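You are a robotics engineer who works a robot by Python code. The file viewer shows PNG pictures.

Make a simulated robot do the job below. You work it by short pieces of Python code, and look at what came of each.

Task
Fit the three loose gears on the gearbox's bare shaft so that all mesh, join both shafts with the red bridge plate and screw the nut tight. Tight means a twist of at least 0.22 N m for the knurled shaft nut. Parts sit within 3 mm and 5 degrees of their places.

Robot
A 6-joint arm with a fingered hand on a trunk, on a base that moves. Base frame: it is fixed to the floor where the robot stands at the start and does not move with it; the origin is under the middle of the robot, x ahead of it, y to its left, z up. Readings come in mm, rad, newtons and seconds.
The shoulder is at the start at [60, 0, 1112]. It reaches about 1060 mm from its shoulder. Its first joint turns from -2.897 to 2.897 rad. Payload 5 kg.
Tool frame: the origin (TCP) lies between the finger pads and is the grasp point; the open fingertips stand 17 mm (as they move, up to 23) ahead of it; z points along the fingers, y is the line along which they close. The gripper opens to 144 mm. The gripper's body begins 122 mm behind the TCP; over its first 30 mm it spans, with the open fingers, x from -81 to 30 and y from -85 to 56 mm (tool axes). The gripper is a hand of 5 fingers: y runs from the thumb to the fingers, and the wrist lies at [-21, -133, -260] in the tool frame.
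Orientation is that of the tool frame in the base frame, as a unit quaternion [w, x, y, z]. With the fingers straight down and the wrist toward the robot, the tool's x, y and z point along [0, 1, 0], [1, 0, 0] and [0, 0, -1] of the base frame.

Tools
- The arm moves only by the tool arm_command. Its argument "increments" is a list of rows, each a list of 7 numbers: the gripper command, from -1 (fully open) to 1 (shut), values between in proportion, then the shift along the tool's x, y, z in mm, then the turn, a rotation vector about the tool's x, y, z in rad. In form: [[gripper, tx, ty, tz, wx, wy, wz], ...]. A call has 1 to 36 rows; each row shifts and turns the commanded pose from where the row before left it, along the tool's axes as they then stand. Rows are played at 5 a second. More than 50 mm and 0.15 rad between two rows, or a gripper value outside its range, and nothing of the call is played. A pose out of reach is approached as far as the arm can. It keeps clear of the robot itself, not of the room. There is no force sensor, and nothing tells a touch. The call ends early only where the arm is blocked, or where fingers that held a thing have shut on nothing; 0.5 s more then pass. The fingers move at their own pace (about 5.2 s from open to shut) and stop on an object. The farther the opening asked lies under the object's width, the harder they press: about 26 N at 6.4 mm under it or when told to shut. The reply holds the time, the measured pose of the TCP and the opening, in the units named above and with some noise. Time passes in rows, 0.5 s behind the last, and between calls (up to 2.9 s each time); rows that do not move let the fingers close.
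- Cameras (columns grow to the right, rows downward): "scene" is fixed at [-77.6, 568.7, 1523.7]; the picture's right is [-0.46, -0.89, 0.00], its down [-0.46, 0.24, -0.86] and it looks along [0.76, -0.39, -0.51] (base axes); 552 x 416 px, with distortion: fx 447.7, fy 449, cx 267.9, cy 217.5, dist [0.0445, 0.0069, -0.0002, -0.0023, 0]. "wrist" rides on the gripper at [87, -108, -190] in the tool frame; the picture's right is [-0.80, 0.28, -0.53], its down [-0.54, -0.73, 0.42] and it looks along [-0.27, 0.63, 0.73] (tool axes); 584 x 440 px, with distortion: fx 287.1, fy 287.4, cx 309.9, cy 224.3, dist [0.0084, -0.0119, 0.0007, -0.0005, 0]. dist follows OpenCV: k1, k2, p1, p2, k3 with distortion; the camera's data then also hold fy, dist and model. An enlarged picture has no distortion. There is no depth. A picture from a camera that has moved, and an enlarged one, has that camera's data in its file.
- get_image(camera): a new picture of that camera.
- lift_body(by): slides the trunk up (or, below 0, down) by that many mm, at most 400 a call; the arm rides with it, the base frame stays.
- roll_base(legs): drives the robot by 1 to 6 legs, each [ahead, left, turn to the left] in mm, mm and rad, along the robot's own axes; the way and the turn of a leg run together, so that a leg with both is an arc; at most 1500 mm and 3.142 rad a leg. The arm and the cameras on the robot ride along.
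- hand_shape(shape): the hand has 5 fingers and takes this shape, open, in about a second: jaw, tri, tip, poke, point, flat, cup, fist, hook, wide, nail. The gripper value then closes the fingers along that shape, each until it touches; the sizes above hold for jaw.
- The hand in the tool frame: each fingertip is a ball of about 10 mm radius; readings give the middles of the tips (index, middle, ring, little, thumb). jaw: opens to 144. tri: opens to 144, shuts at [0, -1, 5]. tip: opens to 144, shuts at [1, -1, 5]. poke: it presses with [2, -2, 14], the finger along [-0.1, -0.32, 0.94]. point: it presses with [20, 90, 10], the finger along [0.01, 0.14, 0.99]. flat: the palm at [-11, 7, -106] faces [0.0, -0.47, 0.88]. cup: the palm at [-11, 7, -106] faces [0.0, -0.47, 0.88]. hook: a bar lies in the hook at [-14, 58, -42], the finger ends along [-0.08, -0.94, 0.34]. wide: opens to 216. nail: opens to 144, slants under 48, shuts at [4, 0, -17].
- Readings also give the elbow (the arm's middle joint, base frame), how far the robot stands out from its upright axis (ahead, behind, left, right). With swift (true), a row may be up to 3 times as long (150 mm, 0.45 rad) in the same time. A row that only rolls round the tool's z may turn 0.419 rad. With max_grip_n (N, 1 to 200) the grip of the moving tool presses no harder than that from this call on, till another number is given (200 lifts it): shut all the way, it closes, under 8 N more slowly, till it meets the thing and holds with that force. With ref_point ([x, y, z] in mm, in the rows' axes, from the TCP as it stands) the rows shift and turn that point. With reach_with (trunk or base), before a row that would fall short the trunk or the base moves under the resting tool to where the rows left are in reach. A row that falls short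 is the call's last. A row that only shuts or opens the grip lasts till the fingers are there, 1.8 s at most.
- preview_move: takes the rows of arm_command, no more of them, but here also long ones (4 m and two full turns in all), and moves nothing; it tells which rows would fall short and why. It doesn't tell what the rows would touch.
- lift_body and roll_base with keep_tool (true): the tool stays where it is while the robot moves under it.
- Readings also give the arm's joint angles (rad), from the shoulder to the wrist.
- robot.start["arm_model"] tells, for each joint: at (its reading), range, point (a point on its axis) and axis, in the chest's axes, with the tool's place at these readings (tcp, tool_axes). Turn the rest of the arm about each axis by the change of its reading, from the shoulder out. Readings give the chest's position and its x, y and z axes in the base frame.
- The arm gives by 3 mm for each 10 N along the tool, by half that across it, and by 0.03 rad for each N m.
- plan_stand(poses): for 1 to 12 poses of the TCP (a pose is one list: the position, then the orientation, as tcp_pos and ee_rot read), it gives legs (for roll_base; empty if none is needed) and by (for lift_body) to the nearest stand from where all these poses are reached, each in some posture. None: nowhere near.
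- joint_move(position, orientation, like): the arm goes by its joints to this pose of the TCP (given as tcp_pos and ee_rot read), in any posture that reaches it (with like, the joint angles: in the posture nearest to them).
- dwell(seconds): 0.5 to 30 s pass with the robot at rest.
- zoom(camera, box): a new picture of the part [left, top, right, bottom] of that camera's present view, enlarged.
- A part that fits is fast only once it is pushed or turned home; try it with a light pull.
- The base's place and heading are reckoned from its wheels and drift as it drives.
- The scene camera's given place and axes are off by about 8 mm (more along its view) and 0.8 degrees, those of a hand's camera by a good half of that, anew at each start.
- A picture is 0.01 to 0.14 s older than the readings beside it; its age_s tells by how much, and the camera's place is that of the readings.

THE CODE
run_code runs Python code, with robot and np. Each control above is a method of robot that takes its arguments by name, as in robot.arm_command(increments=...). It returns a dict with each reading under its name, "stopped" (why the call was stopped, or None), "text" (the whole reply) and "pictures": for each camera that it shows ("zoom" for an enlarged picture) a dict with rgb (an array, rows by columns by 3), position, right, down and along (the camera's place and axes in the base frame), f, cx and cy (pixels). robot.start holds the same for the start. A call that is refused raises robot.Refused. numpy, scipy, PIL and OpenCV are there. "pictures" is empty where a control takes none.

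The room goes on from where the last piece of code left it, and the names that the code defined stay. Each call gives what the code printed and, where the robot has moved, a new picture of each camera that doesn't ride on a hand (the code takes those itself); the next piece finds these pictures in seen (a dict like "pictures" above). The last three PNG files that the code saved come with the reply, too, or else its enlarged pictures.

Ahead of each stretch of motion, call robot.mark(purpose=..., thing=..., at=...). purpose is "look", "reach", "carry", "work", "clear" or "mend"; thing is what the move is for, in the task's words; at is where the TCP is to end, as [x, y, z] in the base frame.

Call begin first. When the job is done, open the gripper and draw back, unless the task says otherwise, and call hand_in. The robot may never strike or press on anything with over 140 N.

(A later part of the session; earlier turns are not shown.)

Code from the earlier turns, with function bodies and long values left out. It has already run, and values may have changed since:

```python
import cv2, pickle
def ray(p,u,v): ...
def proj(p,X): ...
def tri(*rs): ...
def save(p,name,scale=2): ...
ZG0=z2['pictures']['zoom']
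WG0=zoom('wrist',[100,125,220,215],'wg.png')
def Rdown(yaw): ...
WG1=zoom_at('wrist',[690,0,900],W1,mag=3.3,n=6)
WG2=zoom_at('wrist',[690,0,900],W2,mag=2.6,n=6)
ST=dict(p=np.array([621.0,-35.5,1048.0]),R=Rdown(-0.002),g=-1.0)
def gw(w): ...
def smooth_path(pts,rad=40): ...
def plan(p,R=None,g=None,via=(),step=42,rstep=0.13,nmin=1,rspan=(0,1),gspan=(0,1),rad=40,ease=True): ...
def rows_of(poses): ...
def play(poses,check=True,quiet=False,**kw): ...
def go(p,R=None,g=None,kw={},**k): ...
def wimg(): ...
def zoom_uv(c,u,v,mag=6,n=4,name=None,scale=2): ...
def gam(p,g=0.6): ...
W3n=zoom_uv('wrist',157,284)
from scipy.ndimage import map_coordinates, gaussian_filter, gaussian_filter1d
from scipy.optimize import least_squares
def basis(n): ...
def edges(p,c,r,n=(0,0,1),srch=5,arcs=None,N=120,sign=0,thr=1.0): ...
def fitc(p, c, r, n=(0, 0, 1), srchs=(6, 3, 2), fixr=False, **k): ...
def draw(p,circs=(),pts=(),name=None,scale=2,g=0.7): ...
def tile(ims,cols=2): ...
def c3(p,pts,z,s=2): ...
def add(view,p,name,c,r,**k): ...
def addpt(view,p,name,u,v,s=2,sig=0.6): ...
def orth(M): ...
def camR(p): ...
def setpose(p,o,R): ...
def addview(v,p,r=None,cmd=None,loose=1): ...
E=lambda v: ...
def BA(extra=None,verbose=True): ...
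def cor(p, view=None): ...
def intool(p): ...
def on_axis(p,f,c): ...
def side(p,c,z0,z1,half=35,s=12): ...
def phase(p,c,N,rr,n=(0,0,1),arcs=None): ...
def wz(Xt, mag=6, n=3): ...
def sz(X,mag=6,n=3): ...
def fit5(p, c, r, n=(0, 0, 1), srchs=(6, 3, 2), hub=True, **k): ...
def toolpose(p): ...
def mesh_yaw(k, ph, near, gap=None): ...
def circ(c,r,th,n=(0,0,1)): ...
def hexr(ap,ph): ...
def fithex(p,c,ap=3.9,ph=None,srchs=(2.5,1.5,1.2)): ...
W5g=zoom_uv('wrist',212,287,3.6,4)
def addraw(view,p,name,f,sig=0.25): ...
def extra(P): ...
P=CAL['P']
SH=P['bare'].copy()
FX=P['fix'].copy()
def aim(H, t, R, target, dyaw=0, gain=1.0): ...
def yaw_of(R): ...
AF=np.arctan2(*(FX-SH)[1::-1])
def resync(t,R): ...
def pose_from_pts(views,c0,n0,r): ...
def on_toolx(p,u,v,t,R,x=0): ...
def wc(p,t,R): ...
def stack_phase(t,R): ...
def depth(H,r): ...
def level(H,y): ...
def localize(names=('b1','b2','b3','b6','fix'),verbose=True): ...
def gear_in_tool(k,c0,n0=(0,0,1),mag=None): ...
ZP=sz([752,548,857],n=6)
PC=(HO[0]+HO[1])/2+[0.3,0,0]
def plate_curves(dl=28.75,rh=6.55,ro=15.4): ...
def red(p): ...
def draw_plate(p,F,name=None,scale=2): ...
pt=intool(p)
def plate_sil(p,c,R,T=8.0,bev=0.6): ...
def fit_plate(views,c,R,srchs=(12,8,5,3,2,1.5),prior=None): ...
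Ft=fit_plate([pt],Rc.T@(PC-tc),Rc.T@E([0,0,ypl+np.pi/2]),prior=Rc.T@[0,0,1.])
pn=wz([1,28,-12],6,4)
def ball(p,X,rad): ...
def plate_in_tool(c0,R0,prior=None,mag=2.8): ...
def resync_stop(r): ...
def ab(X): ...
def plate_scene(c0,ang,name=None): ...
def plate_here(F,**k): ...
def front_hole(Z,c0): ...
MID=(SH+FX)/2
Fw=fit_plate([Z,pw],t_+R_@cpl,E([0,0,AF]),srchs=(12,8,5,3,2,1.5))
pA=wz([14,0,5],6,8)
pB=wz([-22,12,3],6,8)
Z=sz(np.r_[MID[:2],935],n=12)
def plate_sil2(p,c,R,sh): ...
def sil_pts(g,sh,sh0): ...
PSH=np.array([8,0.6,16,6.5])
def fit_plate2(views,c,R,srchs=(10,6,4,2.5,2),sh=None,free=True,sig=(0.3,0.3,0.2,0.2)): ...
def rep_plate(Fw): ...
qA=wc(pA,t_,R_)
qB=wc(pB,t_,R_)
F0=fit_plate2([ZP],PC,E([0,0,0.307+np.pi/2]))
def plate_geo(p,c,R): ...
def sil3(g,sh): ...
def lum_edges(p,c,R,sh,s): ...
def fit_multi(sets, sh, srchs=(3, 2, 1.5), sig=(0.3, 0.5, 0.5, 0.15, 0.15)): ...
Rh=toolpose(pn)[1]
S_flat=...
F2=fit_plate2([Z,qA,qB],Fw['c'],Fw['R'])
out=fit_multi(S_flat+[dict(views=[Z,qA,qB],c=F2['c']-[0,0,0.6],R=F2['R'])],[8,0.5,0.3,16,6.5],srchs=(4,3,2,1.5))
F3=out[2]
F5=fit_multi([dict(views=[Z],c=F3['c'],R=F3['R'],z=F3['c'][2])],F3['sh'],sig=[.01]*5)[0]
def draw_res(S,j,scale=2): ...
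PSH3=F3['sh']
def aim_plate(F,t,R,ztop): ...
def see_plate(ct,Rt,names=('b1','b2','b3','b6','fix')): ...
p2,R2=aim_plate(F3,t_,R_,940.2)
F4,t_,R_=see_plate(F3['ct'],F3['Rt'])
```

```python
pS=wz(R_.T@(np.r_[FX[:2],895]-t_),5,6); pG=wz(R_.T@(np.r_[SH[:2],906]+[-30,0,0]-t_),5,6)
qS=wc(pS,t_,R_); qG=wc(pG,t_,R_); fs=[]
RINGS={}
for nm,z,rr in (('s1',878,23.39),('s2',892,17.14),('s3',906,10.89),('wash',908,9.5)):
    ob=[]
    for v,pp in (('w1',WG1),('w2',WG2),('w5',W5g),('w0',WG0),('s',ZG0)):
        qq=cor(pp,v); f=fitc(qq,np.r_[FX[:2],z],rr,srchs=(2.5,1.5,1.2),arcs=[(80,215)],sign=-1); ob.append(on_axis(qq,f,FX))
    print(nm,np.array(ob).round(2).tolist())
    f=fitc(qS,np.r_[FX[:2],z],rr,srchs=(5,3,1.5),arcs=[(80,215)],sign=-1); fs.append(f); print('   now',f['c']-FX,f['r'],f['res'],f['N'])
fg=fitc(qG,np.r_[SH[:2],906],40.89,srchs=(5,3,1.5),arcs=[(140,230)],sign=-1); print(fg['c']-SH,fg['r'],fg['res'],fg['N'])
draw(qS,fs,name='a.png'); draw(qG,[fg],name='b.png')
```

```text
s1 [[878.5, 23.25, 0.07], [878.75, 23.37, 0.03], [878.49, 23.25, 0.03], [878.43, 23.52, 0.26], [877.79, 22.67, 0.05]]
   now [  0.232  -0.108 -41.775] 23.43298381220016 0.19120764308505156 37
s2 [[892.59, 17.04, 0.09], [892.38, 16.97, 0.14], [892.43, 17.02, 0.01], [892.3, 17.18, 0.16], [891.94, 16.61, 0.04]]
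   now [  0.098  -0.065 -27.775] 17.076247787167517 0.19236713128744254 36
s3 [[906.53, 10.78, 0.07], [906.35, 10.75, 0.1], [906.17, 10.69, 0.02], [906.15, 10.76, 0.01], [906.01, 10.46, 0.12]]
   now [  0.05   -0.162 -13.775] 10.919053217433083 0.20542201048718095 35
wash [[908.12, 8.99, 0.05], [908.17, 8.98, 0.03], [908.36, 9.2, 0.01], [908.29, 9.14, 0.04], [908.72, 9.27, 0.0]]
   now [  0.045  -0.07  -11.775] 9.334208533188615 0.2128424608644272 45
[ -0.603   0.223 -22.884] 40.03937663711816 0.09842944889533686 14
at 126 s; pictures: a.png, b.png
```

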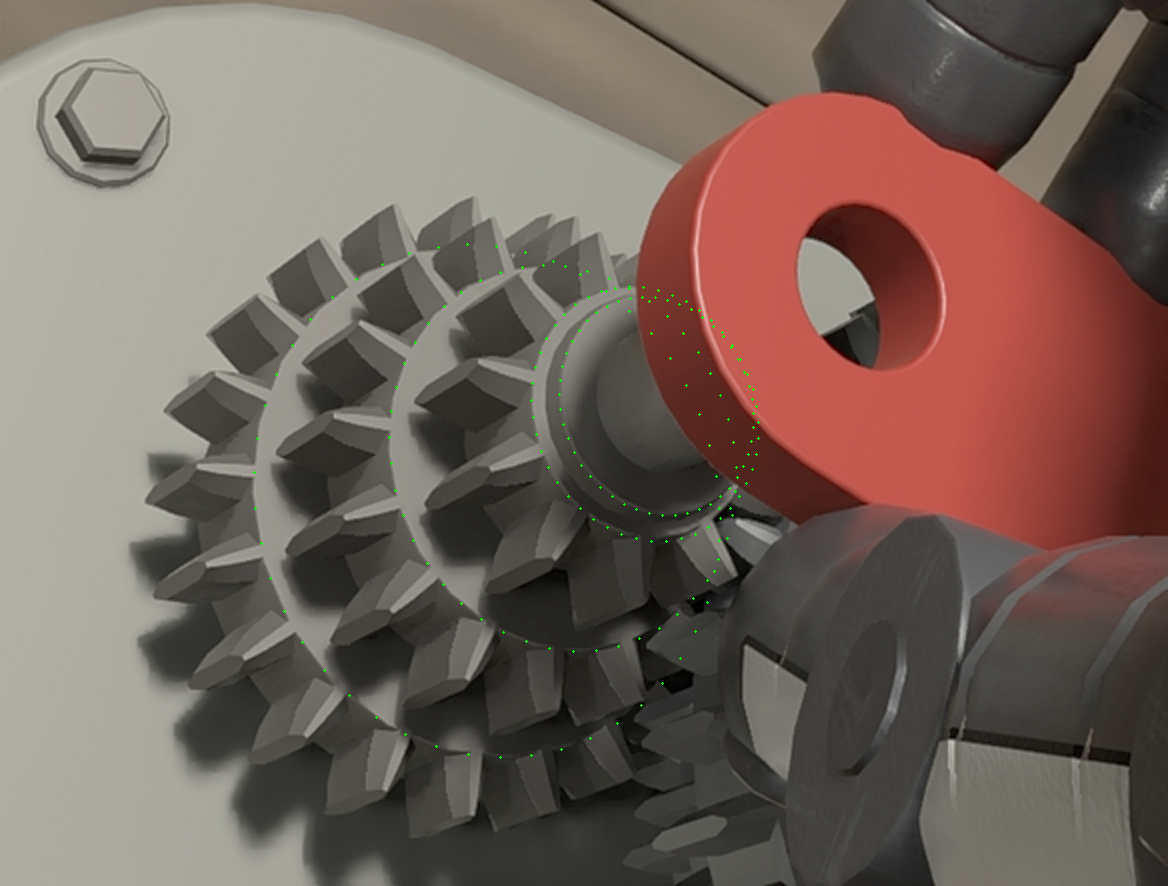

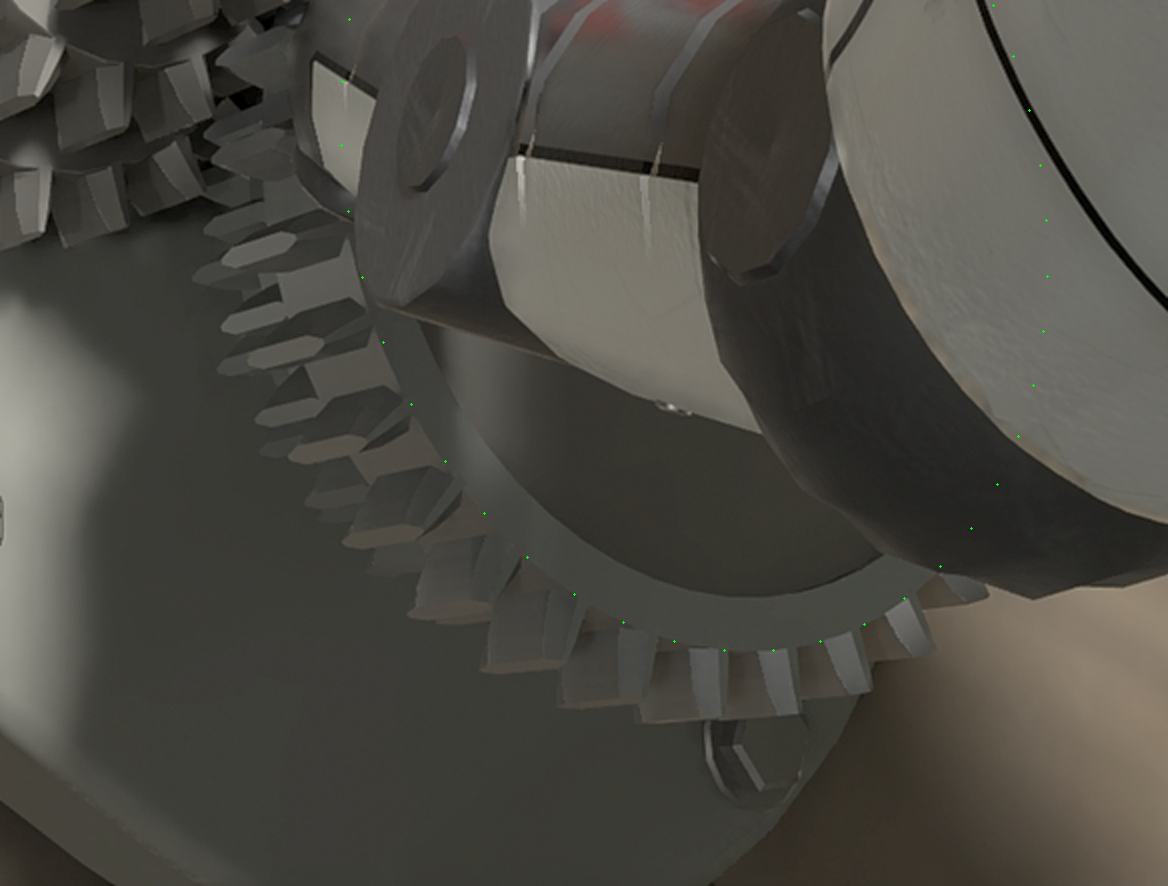

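```python
def fit_fixed(views,c,R,sh,srchs=(4,3,2,1.5)):
    c=np.array(c,float)
    for s in srchs:
        D=[lum_edges(p,c,R,sh,s) for p in views]
        f=lambda x:[np.sum((proj(p,c+x[:3]+sil3(g,sh)[ok]@(E(x[3:])@R).T)-e)*nn,1) for p,g,ok,e,nn in D]
        o=least_squares(lambda x:np.concatenate(f(x)),np.zeros(6),loss='cauchy',f_scale=0.2*s,x_scale=[1,1,1,.02,.02,.02]); parts=f(o.x); c=c+o.x[:3]; R=E(o.x[3:])@R
    return dict(c=c,R=R,sh=np.array(sh),D=D,parts=parts,res=[round(float(np.median(np.abs(a))),2) for a in parts],N=[len(a) for a in parts],cost=o.cost)
SH16=[9.0,0.6,0.7,16,6.55]
for nm,Fx in (('stop1',F3),('stop2',F4)):
    vs=[d[0] for d in Fx['D']]; print('==',nm)
    a=fit_fixed(vs,Fx['c'],Fx['R'],SH16); rep_plate(a)
    b=fit_fixed(vs[1:],Fx['c'],Fx['R'],SH16); rep_plate(b)
    hc=a['c']+a['R']@[28.75,0,-0.3]
    f1=fitc(vs[0],hc,6.6,a['R'][:,2],srchs=(3,2,1.5),sign=1); f2=fitc(vs[1],hc,6.6,a['R'][:,2],srchs=(4,2.5,2),sign=0)
    X,e=tri(ray(vs[0],*f1['uv']),ray(vs[1],*f2['uv'])); print('hole by two rays',X-FX,e,f1['r'],f2['r'],f1['res'],f2['res'])
S=fit_fixed([ZP],out[0]['c'],out[0]['R'],SH16); print(S['c'],S['R'][:,2],S['res'])
```

```text
== stop1
c [693.779   2.691 948.584] yaw err -0.0251 up [ 0.002 -0.036  0.999] sh [ 9.    0.6   0.7  16.    6.55] [0.16, 0.27, 0.19] [136, 141, 92]
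   holes-shafts [-4.058  0.86  21.853] [-5.487  0.644 10.665]
c [695.23    2.524 946.631] yaw err -0.0073 up [-0.001 -0.056  0.998] sh [ 9.    0.6   0.7  16.    6.55] [0.24, 0.19] [152, 99]
   holes-shafts [-3.082  0.737 20.455] [-3.513  0.753  8.172]
hole by two rays [-4.214  0.722 29.742] [0.017395119305414635, 0.017395119305231948] 6.5092423581114485 6.614321886478243 0.20047865968722572 0.1646186969389632
== stop2
c [700.821   1.52  937.977] yaw err 0.0062 up [ 0.01 -0.01  1.  ] sh [ 9.    0.6   0.7  16.    6.55] [0.15, 0.25, 0.17] [126, 149, 96]
   holes-shafts [ 2.033 -0.673 10.539] [ 2.381 -0.588  0.757]
c [700.8     1.543 938.004] yaw err 0.0069 up [ 0.01  -0.011  1.   ] sh [ 9.    0.6   0.7  16.    6.55] [0.24, 0.16] [150, 97]
   holes-shafts [ 1.991 -0.644 10.603] [ 2.375 -0.551  0.748]
hole by two rays [ 1.938 -0.732 18.472] [0.07584826202060559, 0.07584826202044315] 6.544823942358133 6.686480933240358 0.08281817878306459 0.2470197437756682
[750.529 548.51  860.681] [-0.048 -0.002  0.999] [0.11]
at 126 s; pictures: none, as the robot has not moved
```

```python
def see_plate(ct,Rt,names=('b1','b2','b3','fix')):
    t,R=localize(names); Z=sz(np.r_[MID[:2],925],n=8); qA=wc(wz([14,0,5],6,6),t,R); qB=wc(wz([-22,12,3],6,6),t,R)
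    F=fit_fixed([Z,qA,qB],t+R@ct,R@Rt,SH16,srchs=(5,3,2,1.5)); rep_plate(F)
    F['ct']=R.T@(F['c']-t); F['Rt']=R.T@F['R']; print('   in tool',F['ct'],F['Rt'][:,0],F['Rt'][:,2])
    save(gam(Z,.7),'c.png'); save(draw_res(F,1),'a.png',1)
    return F,t,R
Fa=dict(c=np.array([700.5,1.6,938.2]),R=E([0,0,-0.003])@E([-0.004,-0.004,0])@b['R'])
p2,R2=aim_plate(Fa,t_,R_,932.0); print(p2-ST['p'])
p1=np.r_[p2[:2],ST['p'][2]+0.2]
r=play([(p1,R2,ST['g'])]+[(p1+(p2-p1)*f_,R2,ST['g']) for f_ in (0.2,0.45,0.75,1)])
F5,t_,R_=see_plate(F4['ct'],F4['Rt'])
```

```text
[-1.908  0.646 -6.329]
5 rows; cmd [696.903  17.691 933.652] err [-1.003 -0.091  0.148] [ 0.005  0.002 -0.   ]
{'time_s': 127.5, 'tcp_pos': [695.9, 17.6, 933.8], 'ee_rot': [0.031, 0.629, 0.777, 0.0], 'width': 27.1, 'stopped': None}
  tips [[12.5, 22.8, 5.2], [-11.9, 22.7, 6.6], [-34.8, -6.0, -93.1], [-52.1, -7.1, -100.2], [-0.6, -25.2, 4.5]]
  q [0.52, -0.049, 0.0, 2.107, 0.524, 0.749, -1.433] chest [149.2, 179.6, 992.3]
localize ['b1', 'b2', 'b3'] d [-0.735  0.877 -0.743] maxres 0.7 tool-cmd [-1.202  0.663 -0.732] [0.005 0.    0.002]
c [698.11    2.428 932.117] yaw err 0.0056 up [-0.001 -0.002  1.   ] sh [ 9.    0.6   0.7  16.    6.55] [0.12, 0.33, 0.28] [124, 145, 93]
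   holes-shafts [-0.575  0.174  4.382] [-0.262  0.248 -4.807]
   in tool [-16.019  -1.049   1.537] [ 0.999  0.012 -0.049] [-0.05   0.039 -0.998]
at 127 s; pictures: scene, c.png, a.png
```

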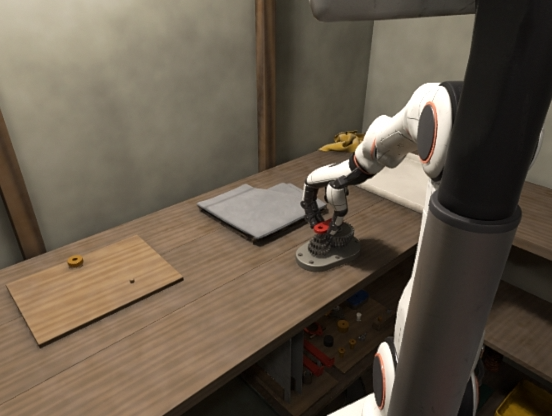

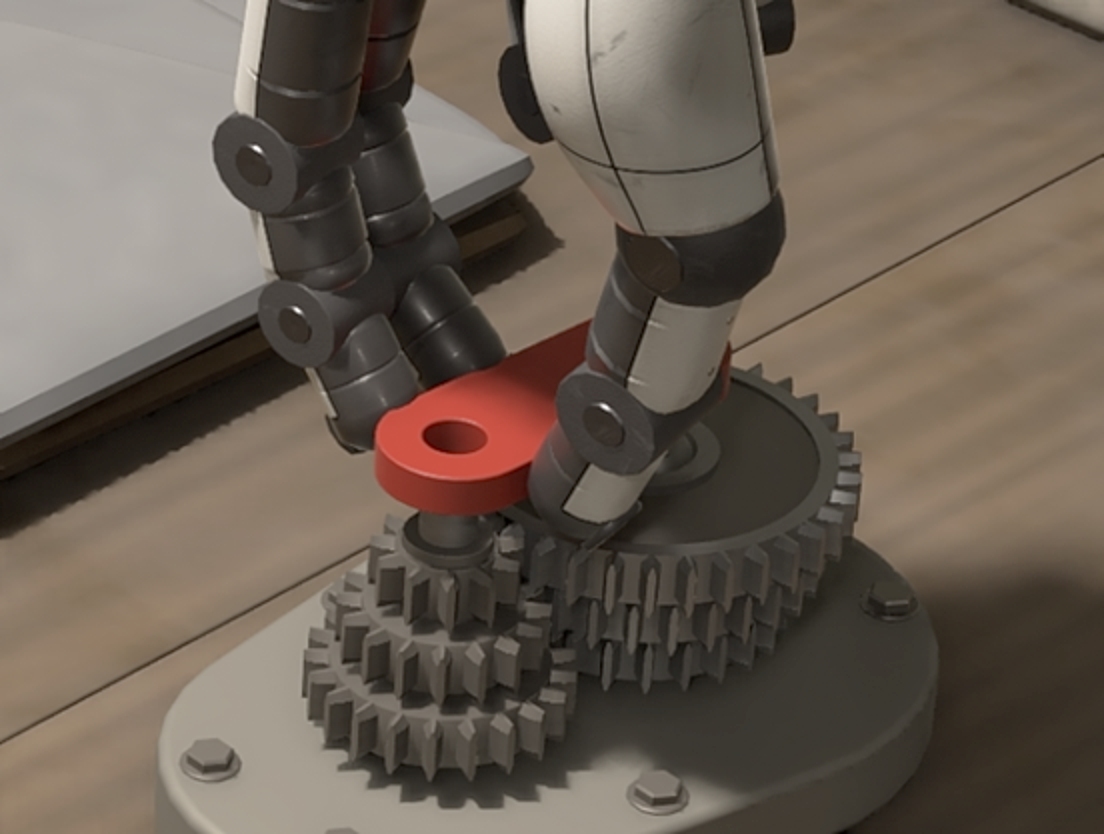

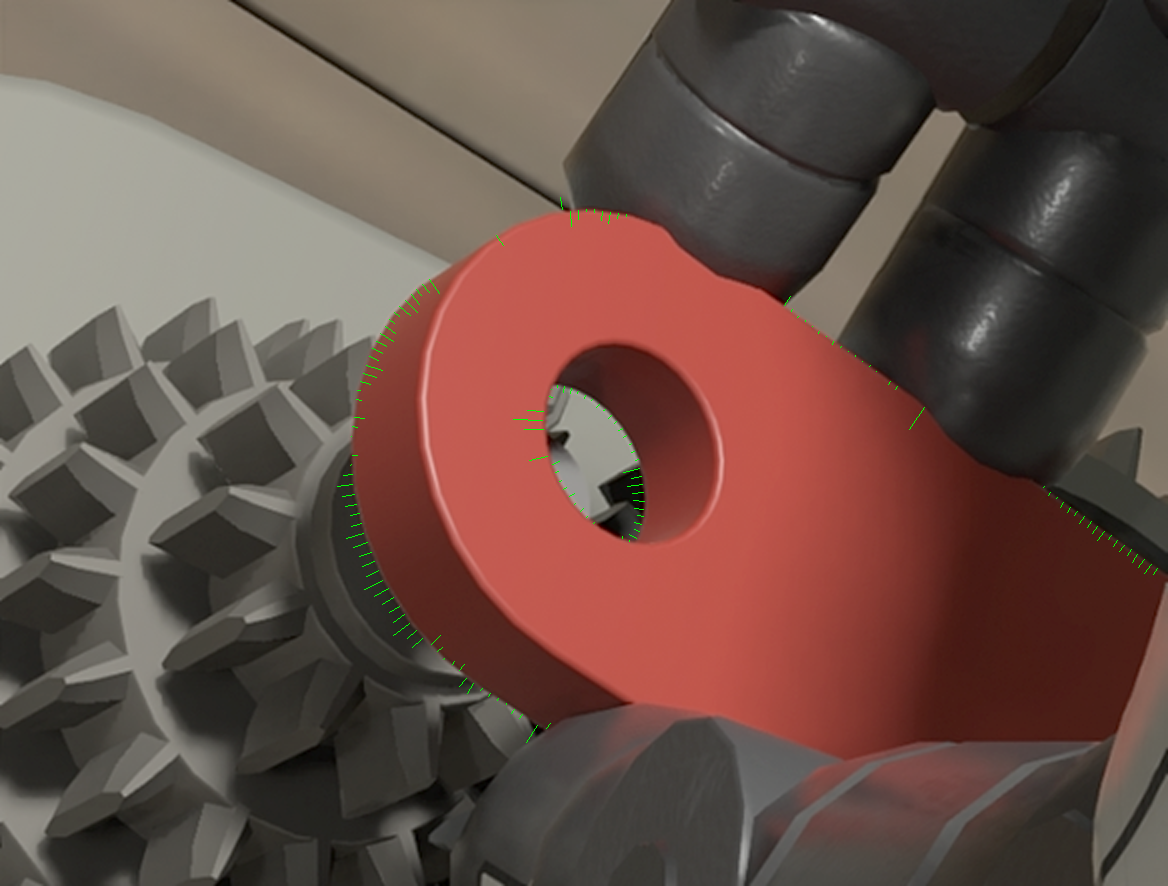

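```python
p2=ST['p']+[0.35,-0.15,-9.8]; R2=E([0,0,-0.003])@ST['R']
r=go(p2,R2,step=3)
F6,t_,R_=see_plate(F5['ct'],F5['Rt'])
assert F6['c'][2]<924 and not r['stopped']
robot.mark(purpose='clear',thing='red bridge plate',at=p2.tolist())
r=play([(p2,R2,gw(44))])
Z=sz(np.r_[MID[:2],915],n=8); F7=fit_plate2([Z],np.r_[MID[:2],917],E([0,0,AF]),sh=[9,0.6,16,6.55],free=False); 
im=draw_plate(Z,dict(c=np.r_[MID[:2],917],R=E([0,0,AF]))); save(im,'c.png',1); save(gam(wz([0,0,8],3),.7),'a.png')
```

```text
6 rows; cmd [697.253  17.541 923.852] err [-1.453  0.559 -0.252] [ 0.001  0.003 -0.003]
{'time_s': 129.0, 'tcp_pos': [695.8, 18.1, 923.6], 'ee_rot': [0.032, 0.631, 0.775, -0.002], 'width': 27.0, 'stopped': None}
  tips [[12.5, 22.8, 5.2], [-11.9, 22.7, 6.6], [-34.8, -6.0, -93.1], [-52.1, -7.1, -100.2], [-0.8, -25.0, 4.4]]
  q [0.517, -0.04, 0.0, 2.124, 0.546, 0.717, -1.436] chest [149.3, 179.6, 992.3]
localize ['b1', 'b2', 'b3', 'fix'] d [-0.753 -0.532  0.014] maxres 2.82 tool-cmd [-1.567  0.789 -0.375] [ 0.003  0.003 -0.001]
c [697.453   1.906 923.255] yaw err -0.0065 up [-0.023  0.014  1.   ] sh [ 9.    0.6   0.7  16.    6.55] [0.2, 0.31, 0.21] [122, 115, 70]
   holes-shafts [-0.714 -0.409 -5.033] [ -1.083  -0.46  -13.11 ]
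   in tool [-16.407  -1.648   0.983] [ 0.999  0.017 -0.032] [-0.032  0.017 -0.999]
1 rows; cmd [697.253  17.541 923.852] err [-1.853  0.459 -0.252] [ 0.     0.005 -0.003]
{'time_s': 130.5, 'tcp_pos': [695.4, 18.0, 923.6], 'ee_rot': [0.031, 0.631, 0.775, -0.003], 'width': 42.8, 'stopped': None}
  tips [[13.0, 32.1, 5.6], [-12.6, 32.0, 6.5], [-34.5, -10.0, -81.8], [-51.9, -11.0, -89.5], [0.5, -33.0, 4.1]]
  q [0.517, -0.042, 0.0, 2.124, 0.546, 0.716, -1.438] chest [149.2, 179.6, 992.3]
at 130 s; pictures: scene, c.png, a.png
```

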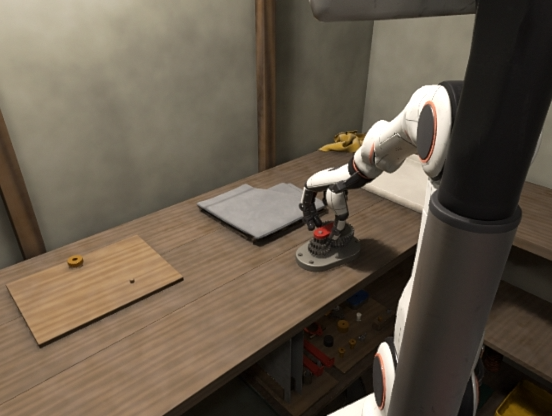

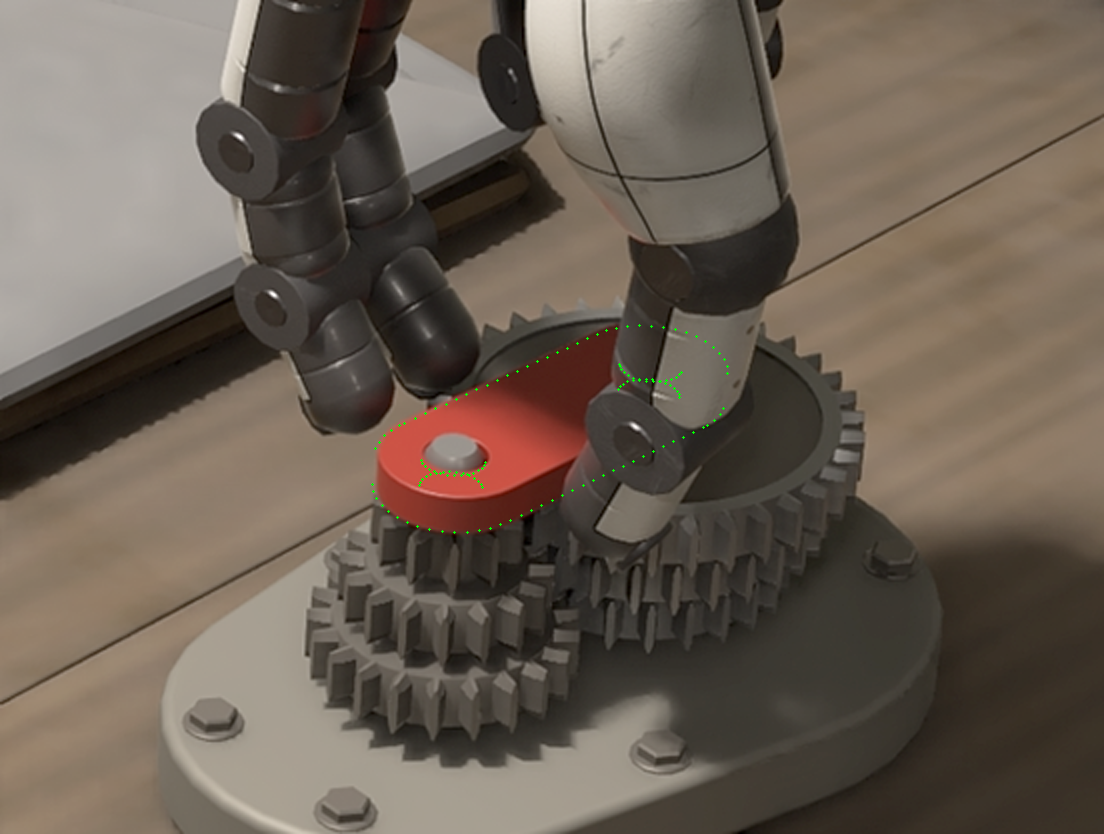

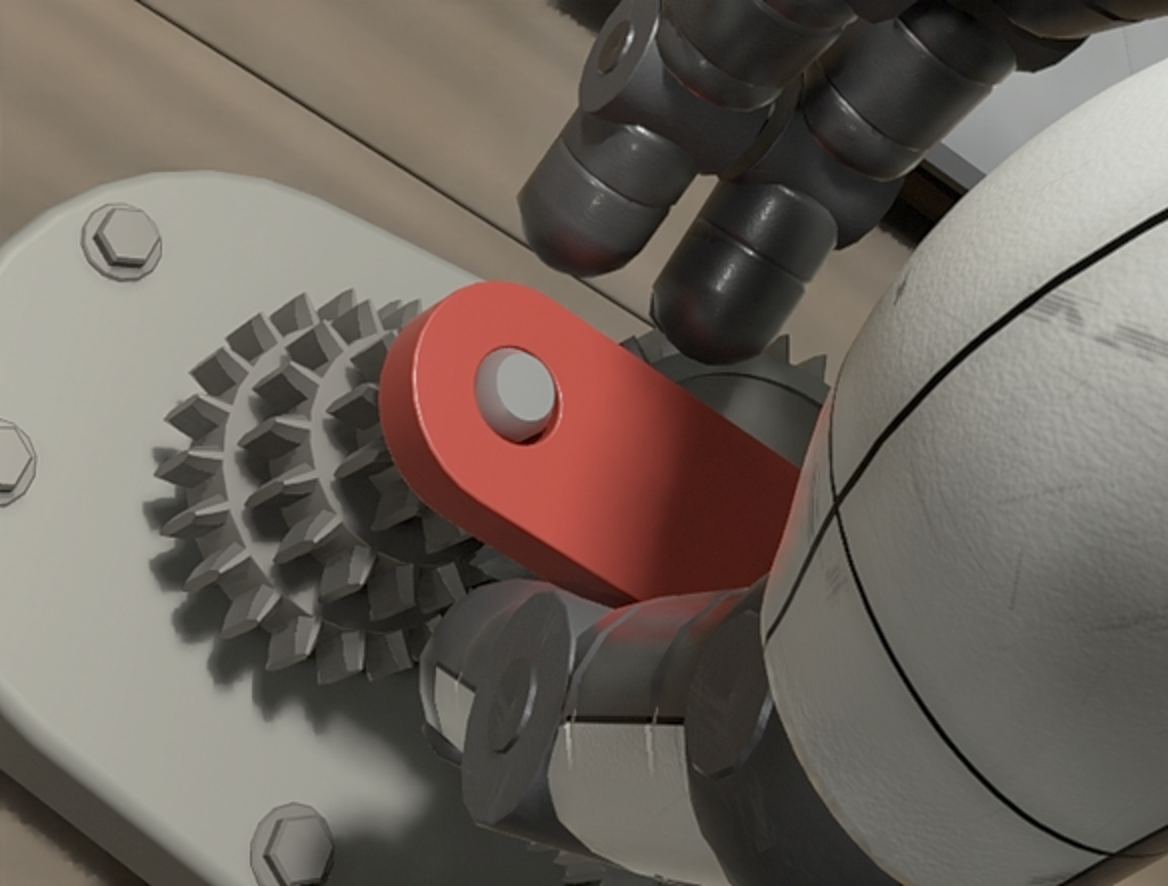

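```python
NUT=P['nut'].copy(); ZN2=sz(NUT,n=6); f=fitc(ZN2,NUT,6.31,srchs=(4,2)); print(f['c']-NUT,f['r'])
q3=cor(W3n,'w3'); fo=fitc(q3,NUT,16.3,srchs=(5,3,2),sign=-1); print('top outer',on_axis(q3,fo,NUT))
save(side(ZN2,NUT,835,885,25,16),'a.png',1)
p0=ST['p'].copy(); yn=0.9; Rn=Rdown(yn)@E([-0.01,0,0])
tp=np.r_[NUT[:2],870.6]-Rdown(yn)@[0,1.0,0]
robot.mark(purpose='reach',thing='nut',at=tp.tolist())
ps=plan(tp+[0,0,10],Rn,gw(50),via=[[p0[0],p0[1],985],[tp[0]-6,tp[1]-15,945]],rspan=(0.1,0.85),gspan=(0.0,0.1),rad=30,step=45)
ps[-1]=(tp+[0,0,9],Rn,gw(50)); ps+=[(tp+[0,0,3],Rn,gw(50)),(tp,Rn,gw(50))]
print((np.array([p_[0] for p_ in ps])).round(0)[[0,1,2,3,-6,-5,-4,-3]])
r=play(ps)
p=wz([0,1,4],5,6); pt=intool(p); f=fitc(pt,[0,1,3],16.3,srchs=(14,10,6,3,2),fixr=True,sign=-1); print(f['c'],f['res'],f['N']); draw(pt,[f],name='b.png',g=.55)
save(gam(sz(NUT),.6),'c.png')
```

```text
[-0.628  0.702  0.   ] 6.2262845360443535
top outer (np.float64(867.36), np.float64(16.43), 0.0)
[[697.  18. 934.]
 [698.  18. 962.]
 [711.  51. 982.]
 [729.  92. 980.]
 [919. 542. 945.]
 [929. 566. 914.]
 [932. 572. 889.]
 [932. 574. 880.]]
20 rows; cmd [932.35  574.194 870.6  ] err [-0.25   0.106  0.4  ] [0.    0.005 0.   ]
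{'time_s': 135.6, 'tcp_pos': [932.1, 574.3, 871.0], 'ee_rot': [-0.001, 0.329, 0.944, 0.004], 'width': 49.0, 'stopped': None}
  tips [[12.6, 34.2, 6.2], [-12.0, 35.9, 4.6], [-33.8, -11.0, -77.3], [-52.2, -11.4, -87.6], [-0.2, -35.8, 3.4]]
  q [-0.396, 0.897, 0.0, 0.892, 0.173, 0.944, -0.963] chest [148.1, 181.1, 990.9]
[ 4.124 -4.331 -5.047] 0.3383025470064218 85
at 136 s; pictures: scene, a.png, b.png, c.png
```

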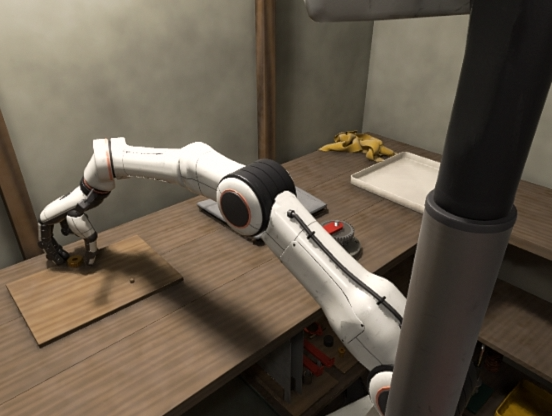

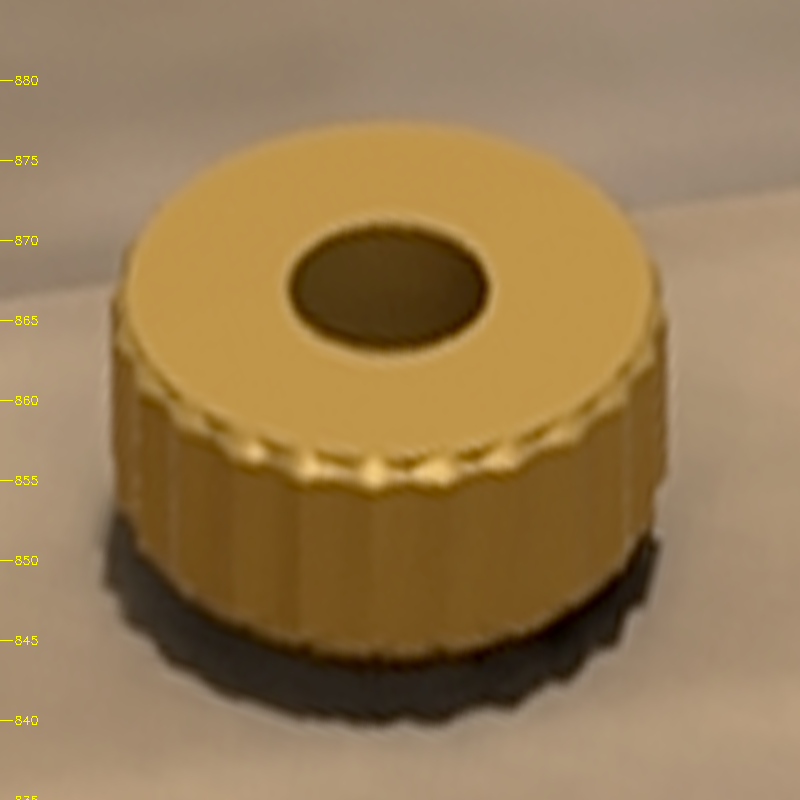

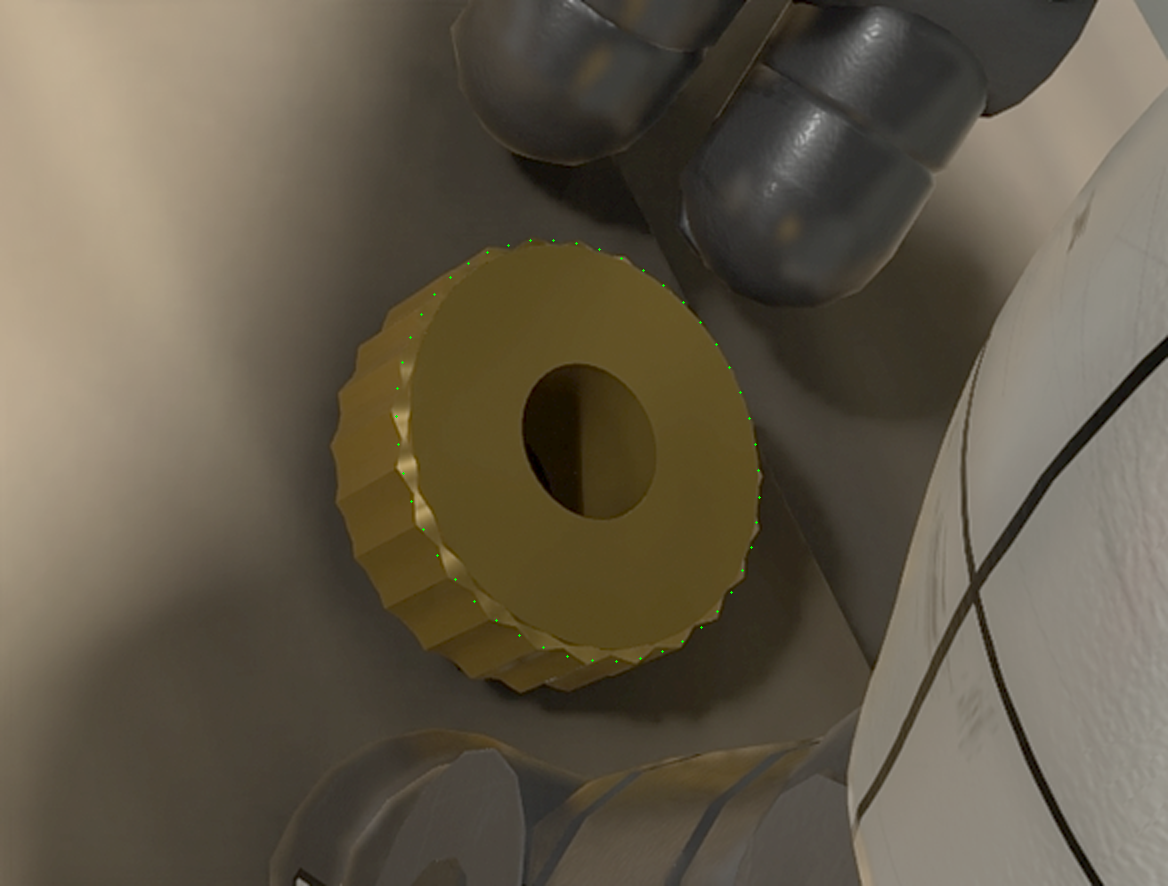

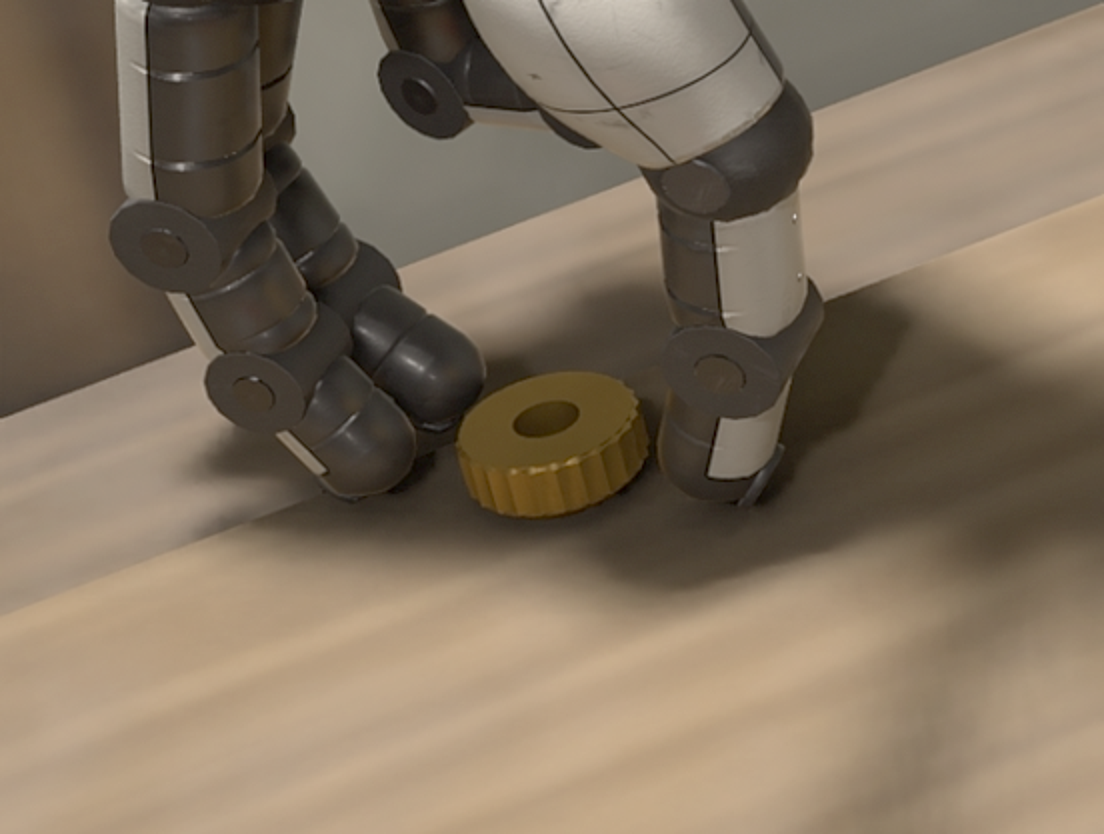

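```python
def fit_nut(views,c,n=(0,0,1),srchs=(3,2,1.5),tilt=True,outer=True):
    c=np.array(c,float); n=np.array(n,float)
    for s in srchs:
        Es=[(p,rr,*edges(p,c,rr,n,s if rr<10 else min(s,1.5),thr=0.6)) for p in views for rr in ((6.31,16.43) if outer and p['f']/np.linalg.norm(c-p['position'])>4 else (6.31,))]
        def f(x):
            n2=n+[x[3],x[4],0]; n2/=np.linalg.norm(n2)
            return np.concatenate([np.sum((proj(p,circ(c+x[:3],rr,th,n2))-e)*nn,1) for p,rr,th,e,nn in Es]+[x[3:]*(1 if tilt else 1e4)])
        o=least_squares(f,np.zeros(5),loss='soft_l1',f_scale=0.15*s,x_scale=[1,1,1,.03,.03]); c=c+o.x[:3]; n=n+[o.x[3],o.x[4],0]; n/=np.linalg.norm(n)
    return dict(c=c,n=n,r=16.43,res=np.median(np.abs(o.fun)),N=[len(e[2]) for e in Es])
def nut_in_tool(c0,n0=(0,0,1)):
    p=wz(c0,6,6); pt=intool(p); best=None
    for dx,dy in [(0,0),(2,0),(-2,0),(0,2),(0,-2)]:
        try: f=fitc(pt,np.array(c0)+[dx,dy,0],6.31,n0,srchs=(14,10,6,3,2),fixr=False,thr=0.6)
        except Exception: continue
        if best is None or f['N']/(f['res']+.1)>best['N']/(best['res']+.1): best=f
    o=pt['position']; out=[]
    for s in (0.985,1,1.015):
        g=fit_nut([pt],o+(best['c']-o)*s,n0); out.append(g)
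    g=max(out,key=lambda g:sum(g['N'])/(g['res']+.1)); g['p']=p; g['pt']=pt
    print('nut in tool',g['c'],g['n'],round(g['res'],2),g['N']); return g
Hn=nut_in_tool([0,1,3]); draw(Hn['pt'],[Hn,dict(c=Hn['c'],n=Hn['n'],r=6.31)],name='b.png',g=.55)
Z=sz(NUT,n=6); tc,Rc=toolpose(Hn['p']); print(tc); t_=NUT+[-0.6,0.7,0]-Rc@Hn['c']; print(t_)
im=draw(Z,[ball(Z,t_+Rc@[0,-35.7,4],11),ball(Z,t_+Rc@[12.3,34.6,5.7],10),ball(Z,t_+Rc@[-12,35,5.7],10)],scale=4,g=.5); save(im[500:1150,350:1650],'c.png',1)
```

```text
nut in tool [0.08  0.905 2.891] [-0.004 -0.006  1.   ] 0.2 [120, 103]
[932.604 573.413 872.661]
[931.871 574.898 870.266]
at 136 s; pictures: b.png, c.png
```

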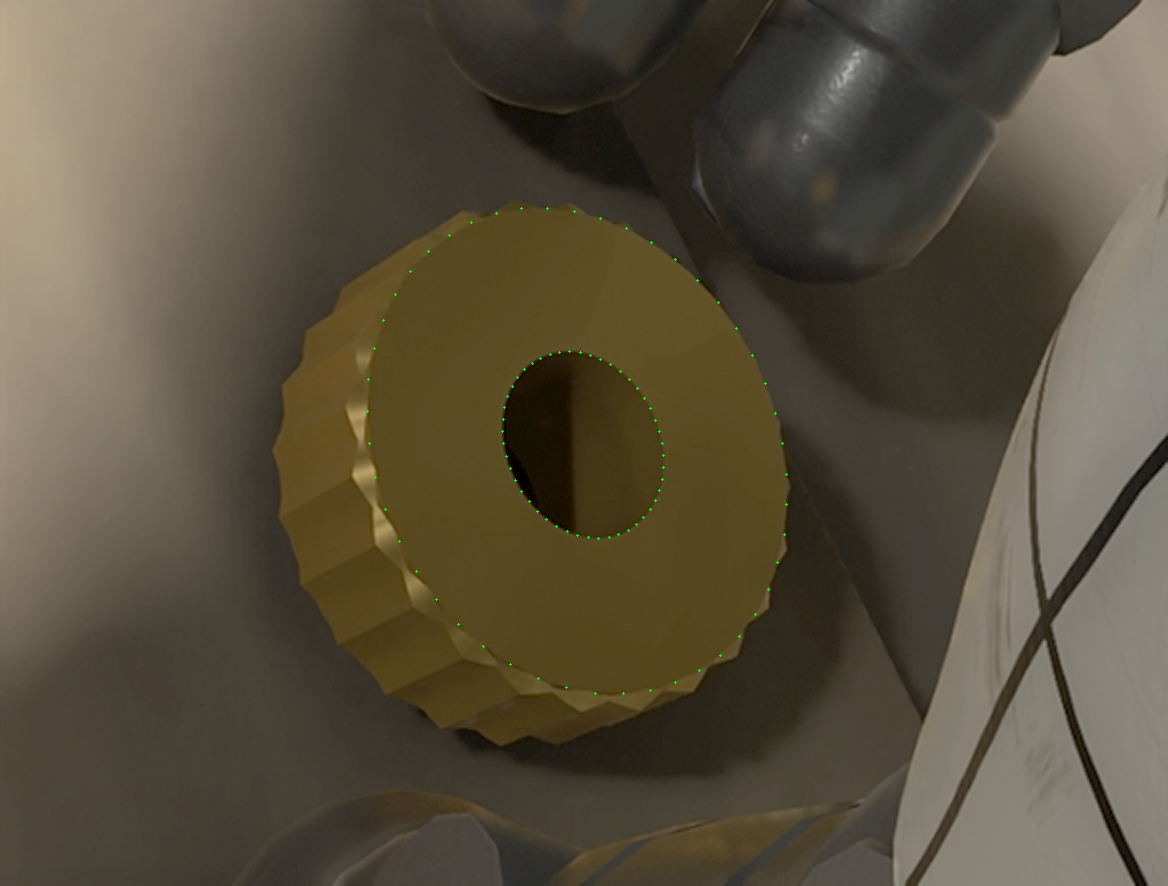

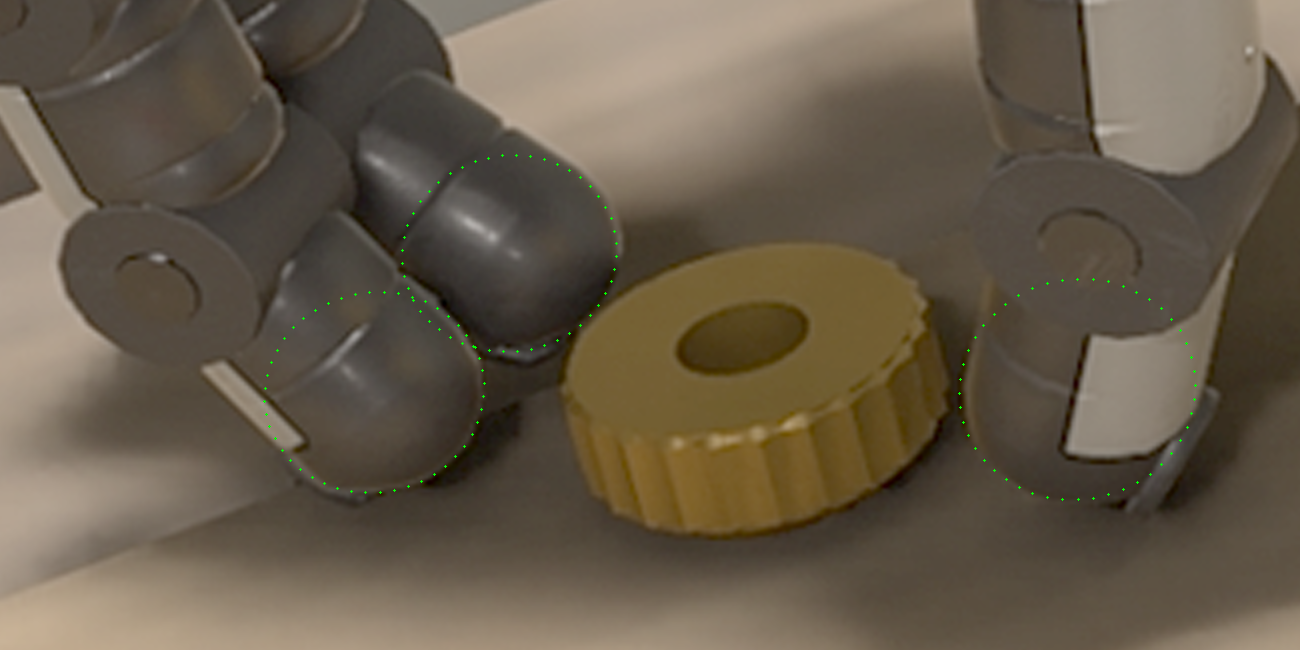

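```python
q=tp-[0,0,1.2]; Rn2=Rdown(yn)@E([-0.02,0,0])
r=play([(tp,Rn,gw(37)),(q,Rn2,gw(35)),(q,Rn2,gw(20)),(q,Rn2,gw(20))],max_grip_n=11)
Hn=nut_in_tool(Hn['c']); depth(Hn,r)
assert not r['stopped'] and r['width']>25
robot.mark(purpose='carry',thing='nut',at=[SH[0],SH[1],946])
r=go(tp+[0,0,25],step=9)
Hn=nut_in_tool(Hn['c'],Hn['n']); depth(Hn,r); draw(Hn['pt'],[Hn,dict(c=Hn['c'],n=Hn['n'],r=6.31)],name='b.png',g=.55); save(gam(sz(NUT+[0,0,20]),.6),'c.png')
```

```text
4 rows; cmd [932.35  574.194 869.4  ] err [-1.45  -0.094 -0.4  ] [-0.002  0.008  0.   ]
{'time_s': 137.9, 'tcp_pos': [930.9, 574.1, 869.0], 'ee_rot': [0.0, 0.329, 0.944, 0.007], 'width': 24.9, 'stopped': None}
  tips [[13.3, 22.0, 5.4], [-12.2, 22.1, 5.2], [-35.2, -10.5, -86.8], [-50.8, -8.7, -96.3], [0.1, -23.3, 3.8]]
  q [-0.394, 0.892, 0.0, 0.904, 0.19, 0.932, -0.972] chest [148.0, 181.1, 990.9]
nut in tool [0.638 0.953 1.768] [-0.004 -0.014  1.   ] 0.16 [120, 83]
tips (under top, radius) [(3.3, 24.6), (3.2, 24.8), (2.4, 24.2)]
Traceback (most recent call last):
  File "code74", line 5, in <module>
    assert not r['stopped'] and r['width']>25
           ^^^^^^^^^^^^^^^^^^^^^^^^^^^^^^^^^^
AssertionError
at 138 s; pictures: scene, 867_zoom.png, 868_zoom.png, 869_zoom.png
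```

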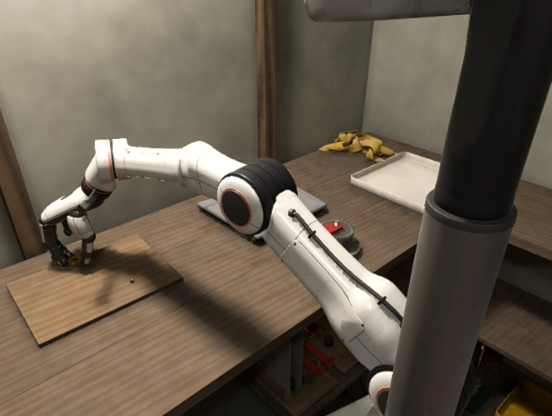

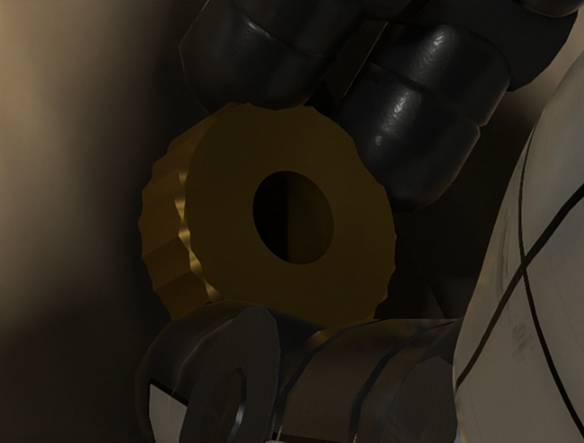

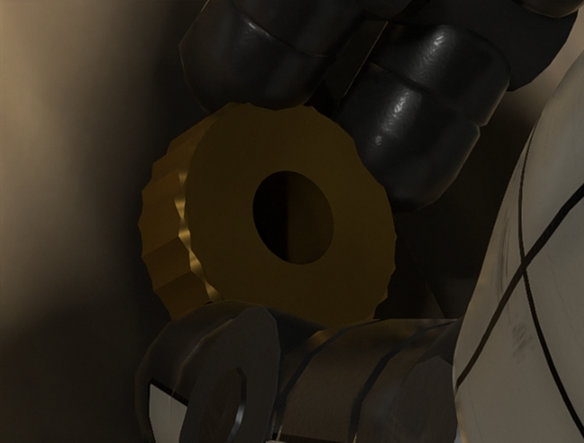

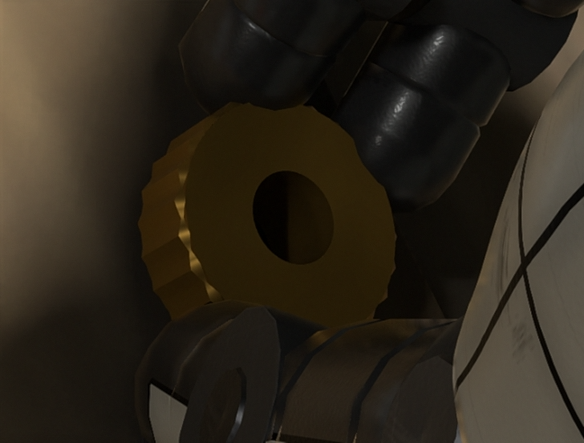

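```python
robot.mark(purpose='carry',thing='nut',at=[SH[0],SH[1],946])
r=go(tp+[0,0,25],step=9)
Hn=nut_in_tool(Hn['c'],Hn['n']); depth(Hn,r); draw(Hn['pt'],[Hn,dict(c=Hn['c'],n=Hn['n'],r=6.31)],name='b.png',g=.55); save(gam(sz(NUT+[0,0,20]),.6),'c.png')
# how far can the hand turn at the shaft?
for y0,y1 in ((1.4,-3.0),(1.4,-2.6),(1.5,-3.3)):
    ps=[(np.r_[SH[:2],960],Rdown(y0),ST['g']),(np.r_[SH[:2],940],Rdown(y0),ST['g'])]+[(np.r_[SH[:2],938],Rdown(y),ST['g']) for y in np.linspace(y0,y1,24)[1:]]
    print(y0,y1,robot.preview_move(increments=rows_of(ps))['text'][:400])
```

```text
6 rows; cmd [932.35  574.194 895.6  ] err [-0.55   0.006 -0.5  ] [-0.002  0.008  0.   ]
{'time_s': 139.6, 'tcp_pos': [931.8, 574.2, 895.1], 'ee_rot': [0.0, 0.329, 0.944, 0.007], 'width': 24.4, 'stopped': None}
  tips [[13.3, 22.0, 5.4], [-12.2, 22.1, 5.2], [-35.0, -6.8, -92.7], [-51.5, -7.6, -100.0], [0.1, -23.3, 3.8]]
  q [-0.394, 0.88, 0.0, 0.862, 0.152, 0.991, -0.96] chest [148.0, 181.1, 990.9]
nut in tool [0.812 0.605 1.402] [-0.001 -0.012  1.   ] 0.2 [119, 84]
tips (under top, radius) [(3.7, 24.8), (3.5, 25.2), (2.7, 23.9)]
1.4 -3.0 every row is in reach
fingertips at the last pose, as now bent (base frame): [[683.0, -43.0, 932.0], [679.0, -18.0, 933.0], [705.0, 9.0, 1031.0], [704.0, 26.0, 1038.0], [726.0, -23.0, 934.0]]
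1.4 -2.6 every row is in reach
fingertips at the last pose, as now bent (base frame): [[691.0, -49.0, 932.0], [678.0, -28.0, 933.0], [691.0, 7.0, 1031.0], [683.0, 22.0, 1038.0], [723.0, -15.0, 934.0]]
1.5 -3.3 every row is in reach
fingertips at the last pose, as now bent (base frame): [[679.0, -36.0, 932.0], [683.0, -11.0, 933.0], [716.0, 7.0, 1031.0], [719.0, 23.0, 1038.0], [726.0, -30.0, 934.0]]
at 140 s; pictures: scene, b.png, c.png
```

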